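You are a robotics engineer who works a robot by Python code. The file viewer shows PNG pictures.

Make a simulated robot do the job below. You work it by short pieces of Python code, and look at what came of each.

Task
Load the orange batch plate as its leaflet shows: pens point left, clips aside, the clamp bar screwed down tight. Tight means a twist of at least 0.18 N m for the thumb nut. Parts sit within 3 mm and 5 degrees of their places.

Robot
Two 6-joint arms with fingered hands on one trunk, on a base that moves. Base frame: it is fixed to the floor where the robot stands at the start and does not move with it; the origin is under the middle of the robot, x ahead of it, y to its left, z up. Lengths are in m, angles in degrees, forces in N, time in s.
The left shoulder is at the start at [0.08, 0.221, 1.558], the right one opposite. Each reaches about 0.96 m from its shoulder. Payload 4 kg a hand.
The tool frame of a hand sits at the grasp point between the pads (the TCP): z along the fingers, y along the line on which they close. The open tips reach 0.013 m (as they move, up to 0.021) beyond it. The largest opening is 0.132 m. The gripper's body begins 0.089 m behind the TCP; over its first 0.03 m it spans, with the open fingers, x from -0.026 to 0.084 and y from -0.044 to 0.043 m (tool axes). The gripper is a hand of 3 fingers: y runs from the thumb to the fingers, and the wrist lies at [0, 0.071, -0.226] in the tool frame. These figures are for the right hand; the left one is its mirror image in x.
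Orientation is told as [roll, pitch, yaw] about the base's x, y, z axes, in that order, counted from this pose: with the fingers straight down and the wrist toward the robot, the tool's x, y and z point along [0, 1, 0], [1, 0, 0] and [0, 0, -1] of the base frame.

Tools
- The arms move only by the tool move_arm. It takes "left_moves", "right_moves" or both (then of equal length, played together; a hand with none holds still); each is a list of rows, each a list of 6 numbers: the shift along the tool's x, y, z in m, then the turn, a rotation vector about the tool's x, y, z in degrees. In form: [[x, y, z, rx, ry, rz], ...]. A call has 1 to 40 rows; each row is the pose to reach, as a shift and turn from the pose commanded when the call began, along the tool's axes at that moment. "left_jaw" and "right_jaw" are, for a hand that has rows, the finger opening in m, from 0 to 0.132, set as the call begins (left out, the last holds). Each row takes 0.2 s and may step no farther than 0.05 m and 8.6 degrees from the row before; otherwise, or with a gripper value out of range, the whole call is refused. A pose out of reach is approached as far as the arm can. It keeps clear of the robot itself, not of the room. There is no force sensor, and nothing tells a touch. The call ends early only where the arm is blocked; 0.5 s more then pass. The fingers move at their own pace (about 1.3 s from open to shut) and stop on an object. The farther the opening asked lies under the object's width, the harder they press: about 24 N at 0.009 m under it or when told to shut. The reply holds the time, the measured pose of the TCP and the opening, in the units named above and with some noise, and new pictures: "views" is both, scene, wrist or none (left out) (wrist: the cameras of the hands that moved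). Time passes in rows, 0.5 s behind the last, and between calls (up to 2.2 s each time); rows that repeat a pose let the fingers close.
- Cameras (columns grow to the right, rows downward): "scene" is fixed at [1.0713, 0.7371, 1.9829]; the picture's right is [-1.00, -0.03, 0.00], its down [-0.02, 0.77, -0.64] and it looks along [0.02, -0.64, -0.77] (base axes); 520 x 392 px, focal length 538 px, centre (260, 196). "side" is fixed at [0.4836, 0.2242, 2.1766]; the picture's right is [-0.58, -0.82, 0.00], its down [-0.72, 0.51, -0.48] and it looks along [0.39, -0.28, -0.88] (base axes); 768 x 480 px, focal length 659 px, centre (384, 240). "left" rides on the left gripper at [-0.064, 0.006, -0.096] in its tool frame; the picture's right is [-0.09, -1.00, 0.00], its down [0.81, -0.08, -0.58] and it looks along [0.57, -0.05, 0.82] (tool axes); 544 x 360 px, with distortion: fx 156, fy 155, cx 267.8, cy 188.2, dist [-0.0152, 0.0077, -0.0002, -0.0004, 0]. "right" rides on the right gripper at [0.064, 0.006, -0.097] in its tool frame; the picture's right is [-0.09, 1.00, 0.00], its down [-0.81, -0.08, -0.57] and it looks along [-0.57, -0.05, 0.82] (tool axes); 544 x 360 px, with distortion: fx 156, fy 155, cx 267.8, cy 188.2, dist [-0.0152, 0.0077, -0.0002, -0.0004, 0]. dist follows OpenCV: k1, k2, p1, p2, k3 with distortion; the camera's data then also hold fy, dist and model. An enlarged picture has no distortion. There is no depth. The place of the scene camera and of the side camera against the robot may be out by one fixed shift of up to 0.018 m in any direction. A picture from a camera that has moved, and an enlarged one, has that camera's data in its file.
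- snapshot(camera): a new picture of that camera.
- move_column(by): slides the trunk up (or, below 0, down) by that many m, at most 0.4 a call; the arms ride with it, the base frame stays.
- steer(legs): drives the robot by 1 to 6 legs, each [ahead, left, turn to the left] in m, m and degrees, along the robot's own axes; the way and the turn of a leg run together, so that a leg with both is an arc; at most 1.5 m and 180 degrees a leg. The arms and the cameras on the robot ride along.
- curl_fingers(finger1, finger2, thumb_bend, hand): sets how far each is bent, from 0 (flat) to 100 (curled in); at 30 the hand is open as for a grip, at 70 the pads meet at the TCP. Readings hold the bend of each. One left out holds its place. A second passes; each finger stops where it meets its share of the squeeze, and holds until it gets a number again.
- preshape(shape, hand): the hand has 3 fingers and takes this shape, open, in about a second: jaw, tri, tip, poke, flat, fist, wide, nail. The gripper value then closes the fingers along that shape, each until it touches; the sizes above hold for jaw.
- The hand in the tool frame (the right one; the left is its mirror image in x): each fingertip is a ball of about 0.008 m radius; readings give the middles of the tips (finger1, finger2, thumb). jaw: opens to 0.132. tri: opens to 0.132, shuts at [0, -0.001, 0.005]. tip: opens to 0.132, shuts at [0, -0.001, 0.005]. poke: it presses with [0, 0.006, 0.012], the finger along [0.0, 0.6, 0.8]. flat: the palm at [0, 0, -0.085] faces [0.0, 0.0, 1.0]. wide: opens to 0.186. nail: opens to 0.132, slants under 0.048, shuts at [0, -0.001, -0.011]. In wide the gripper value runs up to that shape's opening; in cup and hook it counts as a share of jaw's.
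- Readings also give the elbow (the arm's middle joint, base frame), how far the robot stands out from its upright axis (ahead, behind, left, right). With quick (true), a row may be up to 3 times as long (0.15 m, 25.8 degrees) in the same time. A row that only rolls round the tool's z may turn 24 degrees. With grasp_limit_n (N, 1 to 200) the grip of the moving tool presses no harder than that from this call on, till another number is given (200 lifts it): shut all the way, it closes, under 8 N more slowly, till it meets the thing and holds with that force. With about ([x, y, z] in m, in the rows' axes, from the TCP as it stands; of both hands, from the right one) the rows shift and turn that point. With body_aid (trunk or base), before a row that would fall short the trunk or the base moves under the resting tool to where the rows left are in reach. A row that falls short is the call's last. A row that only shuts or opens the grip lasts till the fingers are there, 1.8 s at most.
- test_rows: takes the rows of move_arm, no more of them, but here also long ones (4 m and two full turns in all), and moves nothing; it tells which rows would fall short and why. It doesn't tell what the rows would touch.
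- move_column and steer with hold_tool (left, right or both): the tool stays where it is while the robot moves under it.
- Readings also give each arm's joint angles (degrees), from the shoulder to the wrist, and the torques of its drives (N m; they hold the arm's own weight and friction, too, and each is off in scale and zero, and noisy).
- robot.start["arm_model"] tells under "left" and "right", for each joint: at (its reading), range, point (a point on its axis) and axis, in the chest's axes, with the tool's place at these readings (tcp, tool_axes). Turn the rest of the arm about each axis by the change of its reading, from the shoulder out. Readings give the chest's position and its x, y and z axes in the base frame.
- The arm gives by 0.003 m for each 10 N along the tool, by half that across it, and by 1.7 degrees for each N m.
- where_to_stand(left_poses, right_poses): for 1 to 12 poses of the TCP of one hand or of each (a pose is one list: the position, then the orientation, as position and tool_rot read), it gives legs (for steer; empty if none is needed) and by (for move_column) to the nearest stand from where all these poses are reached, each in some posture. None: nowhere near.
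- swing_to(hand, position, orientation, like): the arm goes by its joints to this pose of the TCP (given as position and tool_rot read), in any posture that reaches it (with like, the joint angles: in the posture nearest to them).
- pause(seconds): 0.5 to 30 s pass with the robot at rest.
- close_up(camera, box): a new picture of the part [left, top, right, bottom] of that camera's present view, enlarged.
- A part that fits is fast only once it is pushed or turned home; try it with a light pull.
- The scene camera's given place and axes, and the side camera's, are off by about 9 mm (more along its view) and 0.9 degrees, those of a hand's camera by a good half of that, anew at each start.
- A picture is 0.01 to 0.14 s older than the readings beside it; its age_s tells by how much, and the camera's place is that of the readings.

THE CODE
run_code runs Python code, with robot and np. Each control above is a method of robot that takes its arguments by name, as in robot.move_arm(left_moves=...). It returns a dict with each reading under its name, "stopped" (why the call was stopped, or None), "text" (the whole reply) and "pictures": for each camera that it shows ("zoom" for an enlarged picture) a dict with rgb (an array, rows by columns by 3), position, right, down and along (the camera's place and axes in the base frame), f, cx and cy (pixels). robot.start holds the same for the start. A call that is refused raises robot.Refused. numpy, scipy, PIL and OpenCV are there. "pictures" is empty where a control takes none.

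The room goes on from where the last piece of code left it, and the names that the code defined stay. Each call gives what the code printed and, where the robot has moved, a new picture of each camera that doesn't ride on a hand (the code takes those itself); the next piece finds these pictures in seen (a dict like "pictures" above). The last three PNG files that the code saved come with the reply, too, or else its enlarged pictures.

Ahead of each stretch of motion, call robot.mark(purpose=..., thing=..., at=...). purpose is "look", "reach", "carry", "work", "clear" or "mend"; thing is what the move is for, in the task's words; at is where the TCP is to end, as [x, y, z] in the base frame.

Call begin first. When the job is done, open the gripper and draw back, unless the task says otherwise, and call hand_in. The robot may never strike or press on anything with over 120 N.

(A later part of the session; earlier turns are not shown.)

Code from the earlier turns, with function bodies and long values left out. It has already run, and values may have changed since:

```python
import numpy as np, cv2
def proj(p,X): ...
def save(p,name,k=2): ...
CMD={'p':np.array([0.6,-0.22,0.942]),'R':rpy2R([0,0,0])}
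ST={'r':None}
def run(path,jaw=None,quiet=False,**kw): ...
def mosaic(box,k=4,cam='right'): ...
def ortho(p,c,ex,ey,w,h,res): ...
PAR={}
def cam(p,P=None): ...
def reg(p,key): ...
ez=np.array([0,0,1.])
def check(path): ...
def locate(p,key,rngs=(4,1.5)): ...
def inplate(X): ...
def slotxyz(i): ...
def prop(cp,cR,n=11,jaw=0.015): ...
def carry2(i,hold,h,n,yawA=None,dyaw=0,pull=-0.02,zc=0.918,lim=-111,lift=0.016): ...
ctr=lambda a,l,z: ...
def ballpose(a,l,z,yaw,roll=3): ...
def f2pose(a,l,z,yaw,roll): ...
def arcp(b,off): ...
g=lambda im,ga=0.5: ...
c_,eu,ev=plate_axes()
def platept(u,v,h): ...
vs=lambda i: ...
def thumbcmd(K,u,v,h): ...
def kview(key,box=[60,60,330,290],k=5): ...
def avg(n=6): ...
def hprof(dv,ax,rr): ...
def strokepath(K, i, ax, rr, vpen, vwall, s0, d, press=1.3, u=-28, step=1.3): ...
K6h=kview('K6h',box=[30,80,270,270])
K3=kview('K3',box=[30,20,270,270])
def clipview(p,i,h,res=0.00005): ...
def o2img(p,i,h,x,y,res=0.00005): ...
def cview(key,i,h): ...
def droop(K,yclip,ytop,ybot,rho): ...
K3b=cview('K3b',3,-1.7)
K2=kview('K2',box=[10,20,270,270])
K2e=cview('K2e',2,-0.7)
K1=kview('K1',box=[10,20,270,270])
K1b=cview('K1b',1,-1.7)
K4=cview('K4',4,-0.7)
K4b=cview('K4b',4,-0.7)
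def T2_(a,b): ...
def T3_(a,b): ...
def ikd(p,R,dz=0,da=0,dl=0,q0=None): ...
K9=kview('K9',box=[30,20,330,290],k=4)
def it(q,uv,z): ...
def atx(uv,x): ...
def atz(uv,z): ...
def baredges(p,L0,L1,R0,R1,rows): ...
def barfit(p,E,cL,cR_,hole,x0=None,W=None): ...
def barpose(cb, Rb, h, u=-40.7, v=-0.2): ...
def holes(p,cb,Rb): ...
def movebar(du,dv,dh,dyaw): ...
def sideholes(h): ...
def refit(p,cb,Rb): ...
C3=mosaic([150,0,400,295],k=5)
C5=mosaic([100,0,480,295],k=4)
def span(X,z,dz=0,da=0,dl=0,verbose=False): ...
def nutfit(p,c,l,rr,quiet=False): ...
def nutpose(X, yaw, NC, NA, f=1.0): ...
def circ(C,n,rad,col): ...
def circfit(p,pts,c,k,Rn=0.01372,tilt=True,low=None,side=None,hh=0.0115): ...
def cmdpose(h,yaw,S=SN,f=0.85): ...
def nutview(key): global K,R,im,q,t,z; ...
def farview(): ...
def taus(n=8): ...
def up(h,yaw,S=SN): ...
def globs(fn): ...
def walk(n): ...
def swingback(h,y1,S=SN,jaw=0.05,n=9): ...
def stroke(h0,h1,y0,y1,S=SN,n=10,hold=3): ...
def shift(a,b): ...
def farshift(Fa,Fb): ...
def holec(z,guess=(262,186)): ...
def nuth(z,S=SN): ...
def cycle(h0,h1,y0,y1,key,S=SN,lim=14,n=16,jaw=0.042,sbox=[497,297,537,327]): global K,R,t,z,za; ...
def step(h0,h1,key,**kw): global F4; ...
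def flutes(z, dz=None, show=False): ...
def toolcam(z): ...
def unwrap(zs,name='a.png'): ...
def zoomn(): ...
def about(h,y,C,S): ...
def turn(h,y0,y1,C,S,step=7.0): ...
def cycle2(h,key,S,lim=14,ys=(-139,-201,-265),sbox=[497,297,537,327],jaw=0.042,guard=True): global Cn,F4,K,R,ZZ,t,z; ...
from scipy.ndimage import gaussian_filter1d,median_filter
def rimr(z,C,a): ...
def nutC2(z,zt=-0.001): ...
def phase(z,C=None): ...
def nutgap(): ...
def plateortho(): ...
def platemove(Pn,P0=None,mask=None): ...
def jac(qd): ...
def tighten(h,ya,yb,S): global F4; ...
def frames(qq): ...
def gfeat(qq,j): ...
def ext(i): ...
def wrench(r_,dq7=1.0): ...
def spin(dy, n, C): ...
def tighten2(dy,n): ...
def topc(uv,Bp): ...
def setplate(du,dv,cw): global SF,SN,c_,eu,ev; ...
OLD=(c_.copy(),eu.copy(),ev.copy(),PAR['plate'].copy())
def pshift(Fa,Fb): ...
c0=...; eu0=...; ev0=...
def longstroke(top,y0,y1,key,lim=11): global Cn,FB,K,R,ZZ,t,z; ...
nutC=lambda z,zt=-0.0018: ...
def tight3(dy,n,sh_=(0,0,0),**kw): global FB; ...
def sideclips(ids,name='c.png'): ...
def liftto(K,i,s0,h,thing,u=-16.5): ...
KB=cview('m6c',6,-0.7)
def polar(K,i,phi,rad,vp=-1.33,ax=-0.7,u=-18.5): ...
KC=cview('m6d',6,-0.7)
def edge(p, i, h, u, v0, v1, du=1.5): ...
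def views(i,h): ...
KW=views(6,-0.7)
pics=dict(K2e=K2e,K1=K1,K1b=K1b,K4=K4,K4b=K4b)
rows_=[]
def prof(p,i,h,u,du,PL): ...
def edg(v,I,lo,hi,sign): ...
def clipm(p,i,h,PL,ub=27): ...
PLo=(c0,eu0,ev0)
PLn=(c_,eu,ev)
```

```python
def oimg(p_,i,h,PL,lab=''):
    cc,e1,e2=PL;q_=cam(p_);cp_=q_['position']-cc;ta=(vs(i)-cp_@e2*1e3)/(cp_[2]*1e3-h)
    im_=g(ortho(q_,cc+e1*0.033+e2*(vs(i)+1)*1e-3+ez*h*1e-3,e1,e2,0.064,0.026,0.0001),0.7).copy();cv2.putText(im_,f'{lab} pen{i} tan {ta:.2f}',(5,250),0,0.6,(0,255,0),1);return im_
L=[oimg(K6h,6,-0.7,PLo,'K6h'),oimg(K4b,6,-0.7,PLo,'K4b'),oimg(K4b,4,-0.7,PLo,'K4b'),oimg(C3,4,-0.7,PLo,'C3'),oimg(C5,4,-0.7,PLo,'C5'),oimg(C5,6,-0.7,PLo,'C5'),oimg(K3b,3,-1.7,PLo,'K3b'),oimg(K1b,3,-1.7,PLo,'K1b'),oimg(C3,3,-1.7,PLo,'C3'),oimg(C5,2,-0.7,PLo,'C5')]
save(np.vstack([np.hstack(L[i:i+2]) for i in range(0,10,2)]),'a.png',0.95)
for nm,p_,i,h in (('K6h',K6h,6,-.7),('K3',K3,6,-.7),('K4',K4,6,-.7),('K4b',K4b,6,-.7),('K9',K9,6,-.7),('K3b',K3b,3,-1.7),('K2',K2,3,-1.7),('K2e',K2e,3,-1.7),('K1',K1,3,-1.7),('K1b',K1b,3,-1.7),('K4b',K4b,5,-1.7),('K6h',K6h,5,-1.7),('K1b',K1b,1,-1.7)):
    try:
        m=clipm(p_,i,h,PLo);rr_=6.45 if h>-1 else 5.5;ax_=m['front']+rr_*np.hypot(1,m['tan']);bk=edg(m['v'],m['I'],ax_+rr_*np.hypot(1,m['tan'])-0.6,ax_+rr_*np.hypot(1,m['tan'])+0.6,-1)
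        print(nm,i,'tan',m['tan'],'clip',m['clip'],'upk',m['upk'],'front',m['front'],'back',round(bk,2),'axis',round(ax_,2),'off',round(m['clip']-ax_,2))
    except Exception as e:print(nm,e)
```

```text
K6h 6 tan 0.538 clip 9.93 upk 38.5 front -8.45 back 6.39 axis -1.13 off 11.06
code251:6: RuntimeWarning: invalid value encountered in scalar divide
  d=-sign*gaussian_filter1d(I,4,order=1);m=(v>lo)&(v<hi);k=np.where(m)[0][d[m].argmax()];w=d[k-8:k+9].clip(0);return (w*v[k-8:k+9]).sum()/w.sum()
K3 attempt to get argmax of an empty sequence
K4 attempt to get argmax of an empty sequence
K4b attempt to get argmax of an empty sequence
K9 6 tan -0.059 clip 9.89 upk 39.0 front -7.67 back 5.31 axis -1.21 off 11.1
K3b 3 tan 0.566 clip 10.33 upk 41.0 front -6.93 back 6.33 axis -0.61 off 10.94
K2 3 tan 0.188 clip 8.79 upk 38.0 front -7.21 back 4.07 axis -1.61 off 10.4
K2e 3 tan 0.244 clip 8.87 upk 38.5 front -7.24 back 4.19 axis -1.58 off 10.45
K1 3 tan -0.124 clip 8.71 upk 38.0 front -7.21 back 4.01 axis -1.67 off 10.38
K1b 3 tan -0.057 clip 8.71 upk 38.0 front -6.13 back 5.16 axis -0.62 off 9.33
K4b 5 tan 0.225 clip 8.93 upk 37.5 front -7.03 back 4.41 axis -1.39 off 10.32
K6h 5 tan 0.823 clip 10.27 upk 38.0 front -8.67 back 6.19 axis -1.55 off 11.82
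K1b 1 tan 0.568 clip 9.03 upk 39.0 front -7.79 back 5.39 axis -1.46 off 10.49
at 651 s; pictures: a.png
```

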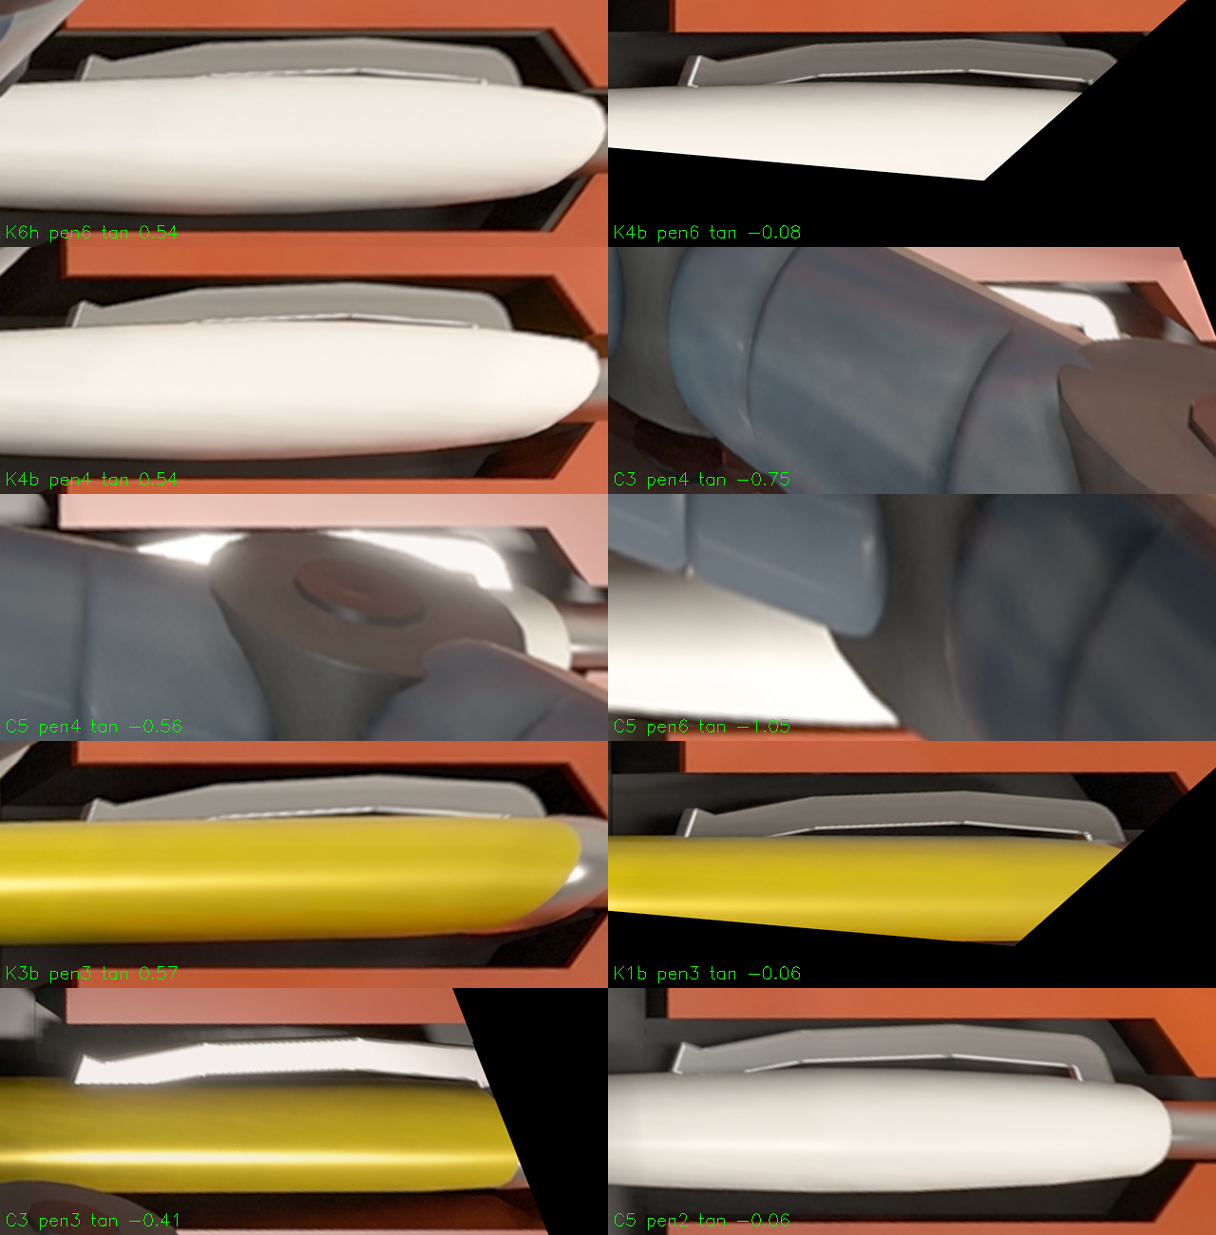

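```python
def tipimg(p_,i,PL,lab,u=9.0,v=8.5,h=0.0):
    cc,e1,e2=PL;q_=cam(p_);cp_=q_['position']-cc;tu=(u-cp_@e1*1e3)/(cp_[2]*1e3-h);tv=(vs(i)+v-cp_@e2*1e3)/(cp_[2]*1e3-h)
    im_=g(ortho(q_,cc+e1*u*1e-3+e2*(vs(i)+v)*1e-3+ez*h*1e-3,e1,e2,0.008,0.008,0.00002),0.55).copy();cv2.putText(im_,f'{lab} p{i} tu {tu:.2f} tv {tv:.2f}',(5,390),0,0.6,(0,255,0),1)
    for x in range(0,400,50):cv2.line(im_,(x,0),(x,8),(0,255,0),1);cv2.line(im_,(0,x),(8,x),(0,255,0),1)
    return im_
Sc=mosaic([520,225,570,315],k=6,cam='side');reg(Sc,'side')
L=[tipimg(K1,2,PLo,'K1'),tipimg(K2e,2,PLo,'K2e'),tipimg(C5,2,PLo,'C5'),tipimg(KW,6,PLn,'KW'),tipimg(Sc,6,PLn,'side'),tipimg(Sc,2,PLn,'side')]
save(np.vstack([np.hstack(L[:3]),np.hstack(L[3:])]),'a.png',1)
```

```text
at 651 s; pictures: a.png
```

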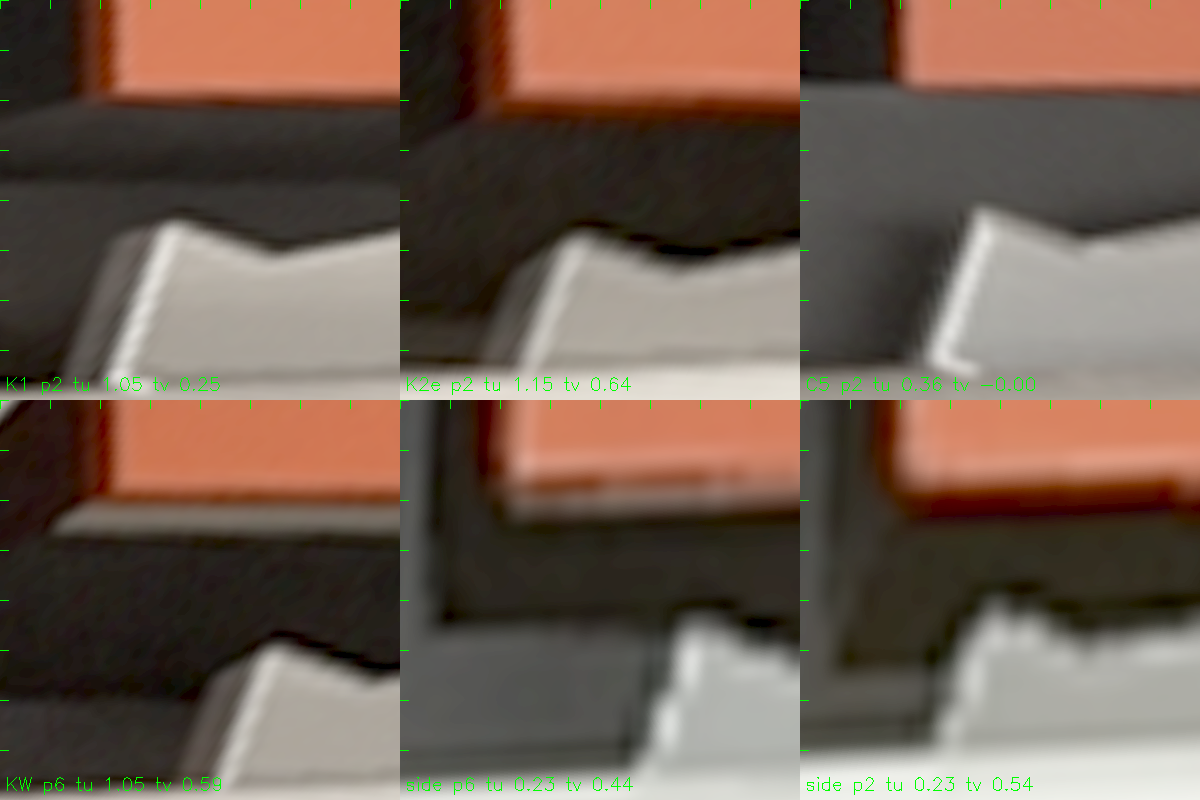

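```python
p0=CMD['p'].copy();Rc=CMD['R'];nrm=ev*np.sin(np.radians(30))+ez*np.cos(np.radians(30))
end=p0+ez*0.16+ev*0.03-eu*0.03
path=[(p0+nrm*x,Rc) for x in (0.0008,0.002,0.004,0.008)]
b0=path[-1][0];path+=[(b0+(end-b0)*np.array([f*f,f*f,f]),Rc) for f in (0.06,0.17,0.33,0.52,0.7,0.85,0.95,1)]
if check(path):
    robot.mark(purpose='clear',thing='batch plate',at=[float(x) for x in end])
    r=run(path)
    Sx=mosaic([465,195,600,340],k=5,cam='side');save(g(Sx['rgb'],0.7),'a.png',1.3);sideclips((1,2,3,4,5,6),'b.png')
    KZ=mosaic([40,20,300,300],k=5);locate(KZ,'end');save(g(KZ['rgb'],0.7),'c.png',0.85)
```

```text
12 rows; min [   8.  -19.    0.  100.  -42.  -93. -114.    0.] max [  17.  -16.    0.  125.  -40.  -67. -102.    0.]
every row is in reach
t 654.3 stop None pos [0.849, -0.2763, 1.0526] rot [-0.1, 2.9, 52.7] w 0.1315 
  q [9.1, -17.3, 0.0, 125.6, -40.5, -92.2, -114.6] tau [-0.47, 4.18, 0.0, 8.55, -0.35, -0.02, -0.19] chest [0.8461, 0.2142, 1.5737] 
  tips [[0.0118, 0.074, 0.0048], [-0.0116, 0.0743, 0.0044], [0.001, -0.075, 0.0034]] [30.0, 30.0, 28.0]
  err mm [-0.8873 -1.3658 -2.9791] deg [ 0.019  -0.14    0.0424]
end edges 119 rms px 0.19 corr [ 0.17  0.33 -0.42 -0.51  0.36 -0.46]
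at 654 s; pictures: scene, side, a.png, b.png, c.png
```

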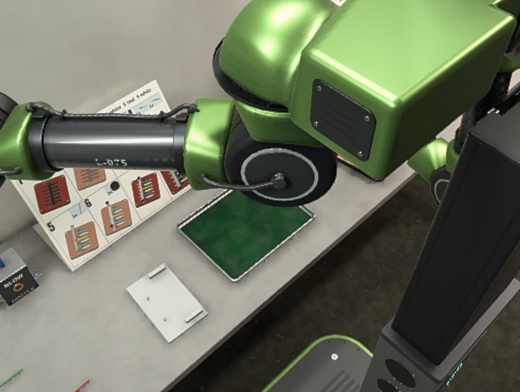

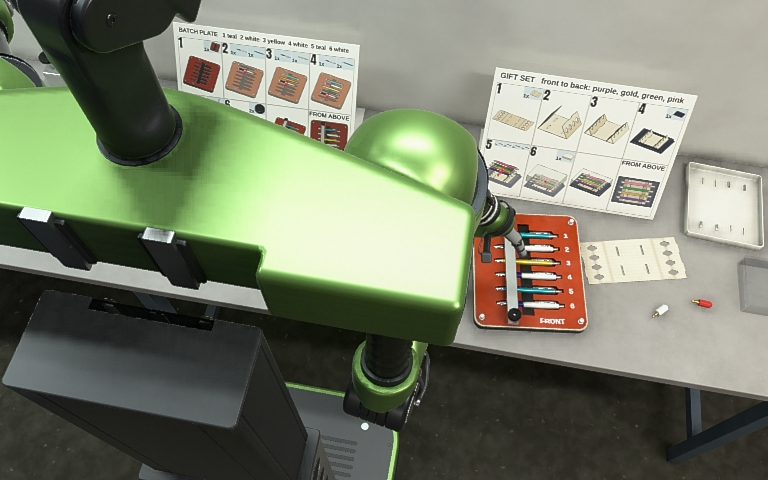

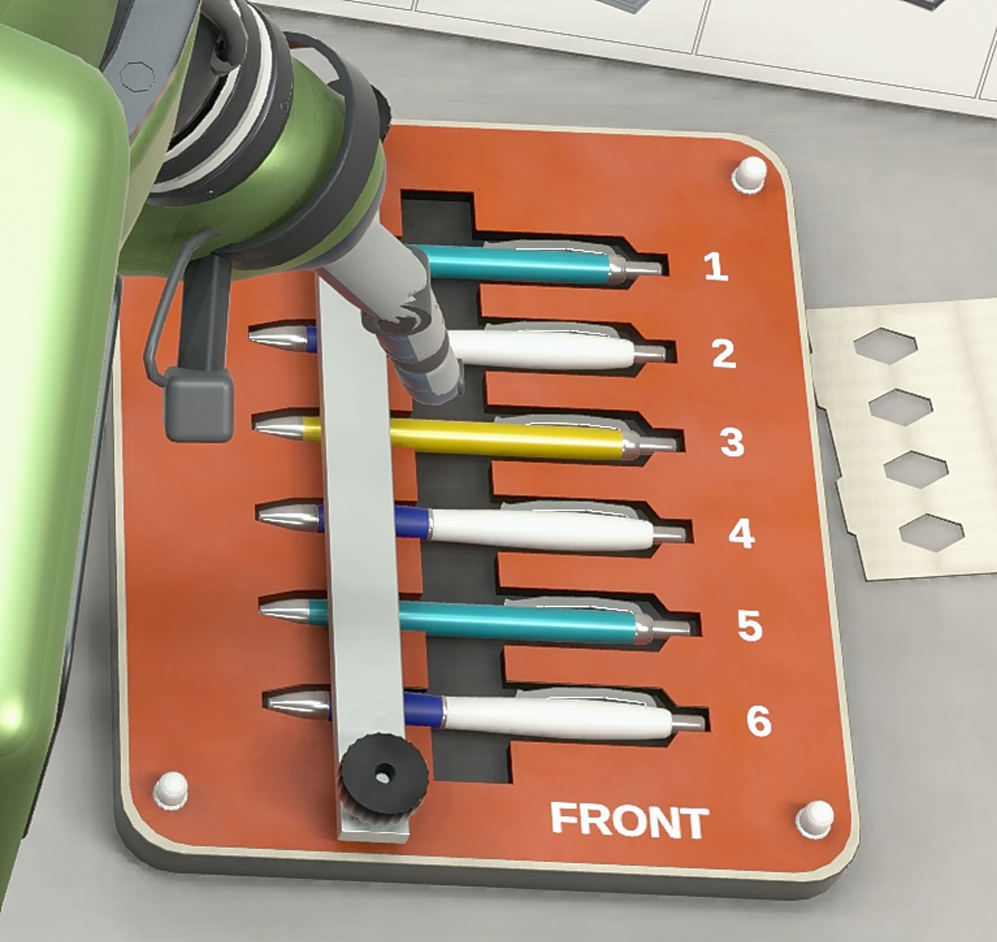

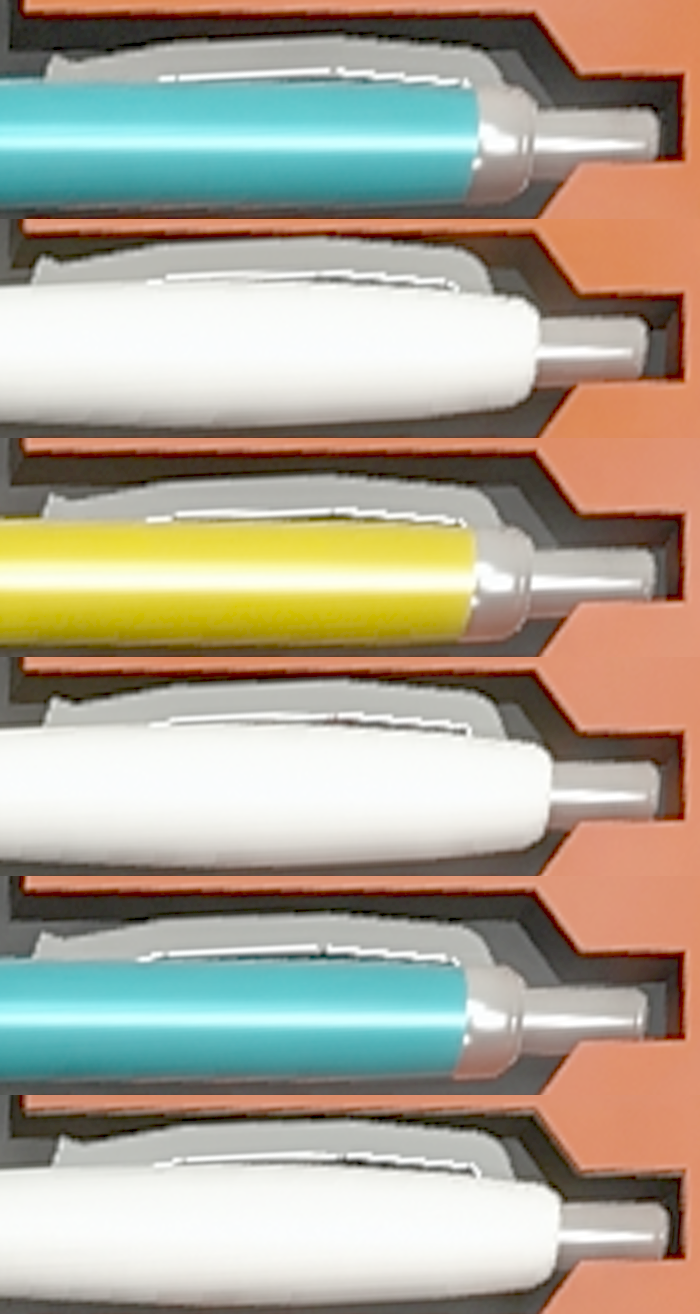

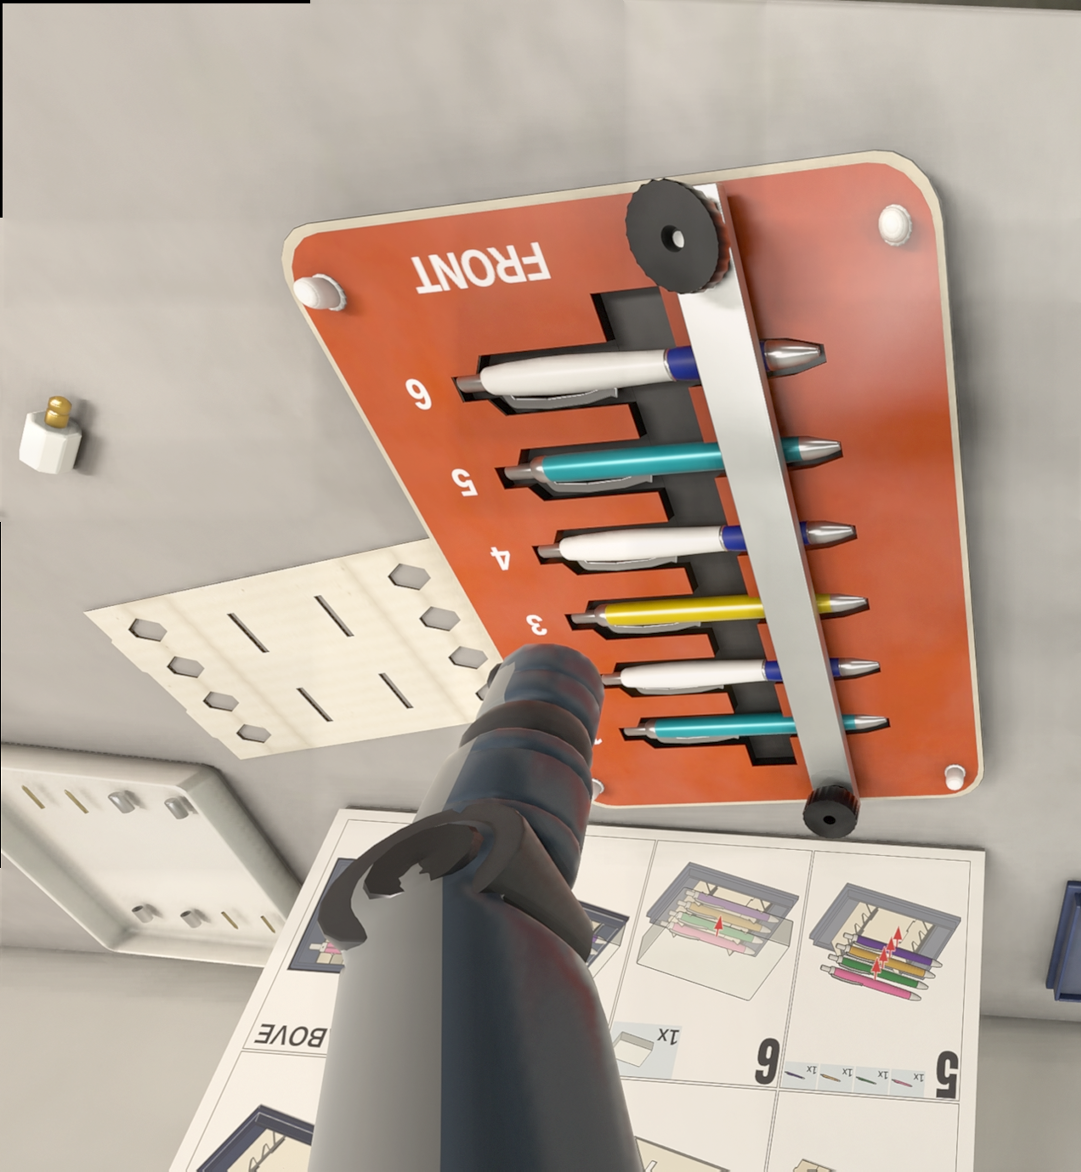

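```python
rows_=[]
for i in range(1,7):
    a_=g(ortho(cam(KZ),platept(0,vs(i),-1.7 if i%2 else -0.7),eu,ev,0.16,0.024,0.000125),0.6).copy()
    for x in (0,1255):cv2.line(a_,(x,96),(x+25,96),(0,255,0),1)
    for u_ in (-73.4,72.9):cv2.line(a_,(int(640+u_*8),0),(int(640+u_*8),25),(0,255,0),1)
    rows_.append(a_)
save(np.vstack(rows_),'a.png',0.95)
for i in range(1,7):
    h=-1.7 if i%2 else -0.7
    try:
        m=clipm(KZ,i,h,(c_,eu,ev));rr_=5.5 if i%2 else 6.45;ax_=m['front']+rr_*np.hypot(1,m['tan']);print(i,'tan',m['tan'],'axis v',round(ax_,2),'clip off',round(m['clip']-ax_,2))
    except Exception as e:print(i,e)
im=g(ortho(cam(KZ),platept(-40.7,0,14.5),-ev,eu,0.30,0.04,0.00025),0.7).copy();cv2.line(im,(0,80),(1200,80),(0,255,0),1);save(im,'b.png',1)
print('plate moved mm',((c_-OLD[0])*1e3).round(1),'deg',round(np.degrees(PAR['plate'][3]-OLD[3][3]),2))
print(ST['r']['right_grip_width'],ST['r']['left_grip_width'])
```

```text
1 tan 0.732 axis v 0.35 clip off 8.76
2 tan 0.607 axis v -1.34 clip off 11.35
3 tan 0.478 axis v -1.81 clip off 10.72
4 tan 0.352 axis v -1.51 clip off 11.28
5 tan 0.223 axis v -1.83 clip off 10.62
6 tan 0.096 axis v -1.59 clip off 11.08
plate moved mm [1.  0.6 0. ] deg -1.73
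0.1315 0.1321
at 654 s; pictures: a.png, b.png
```

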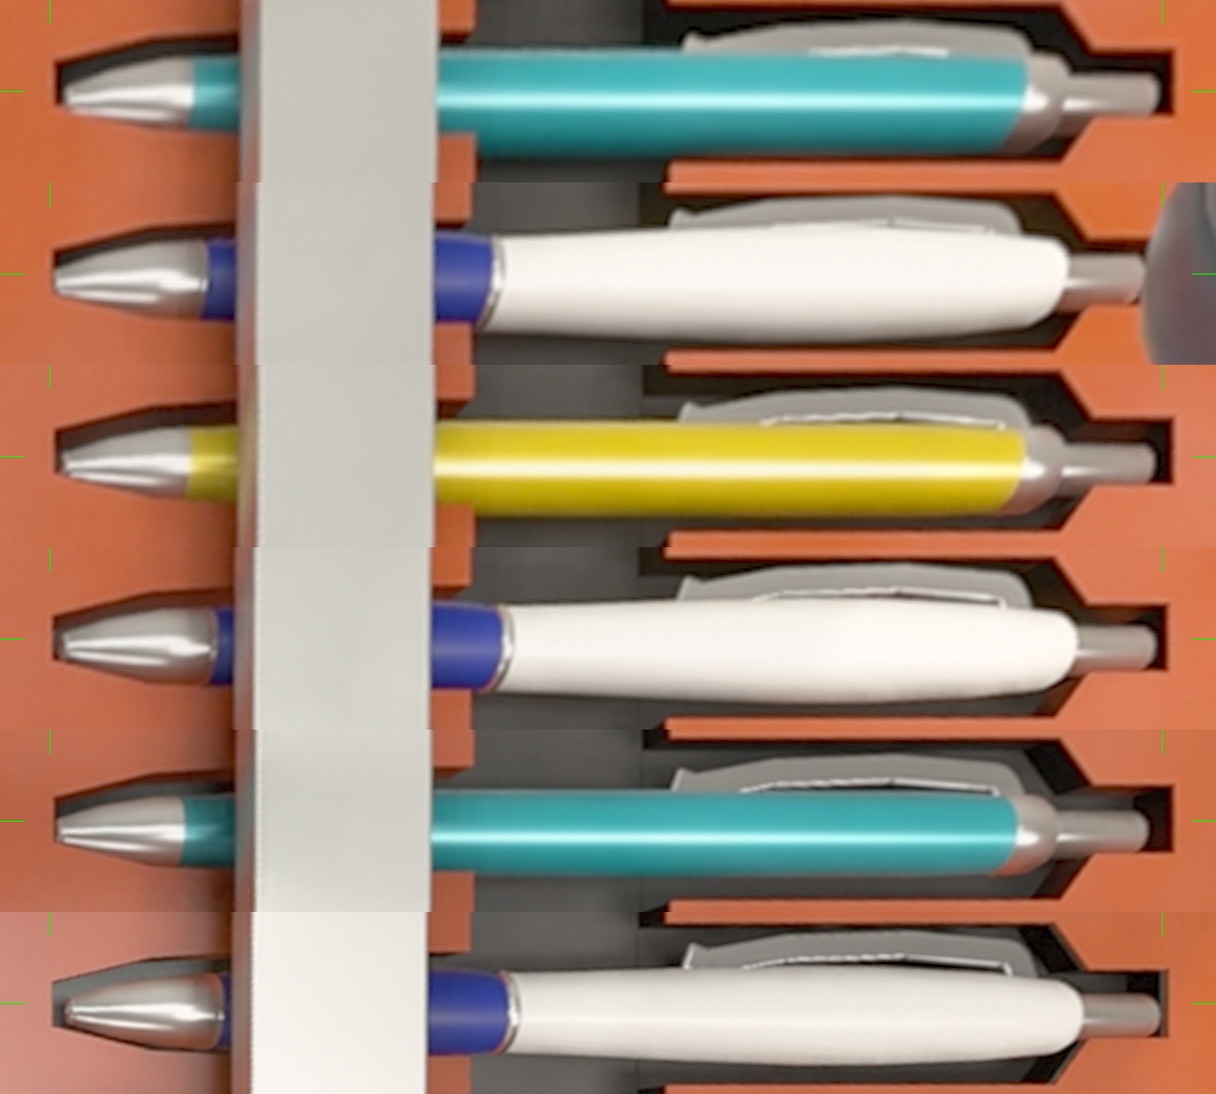

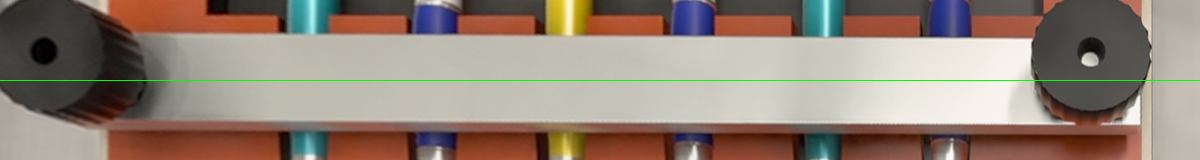

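Request:
hand_in()

```text
Handed in.
```

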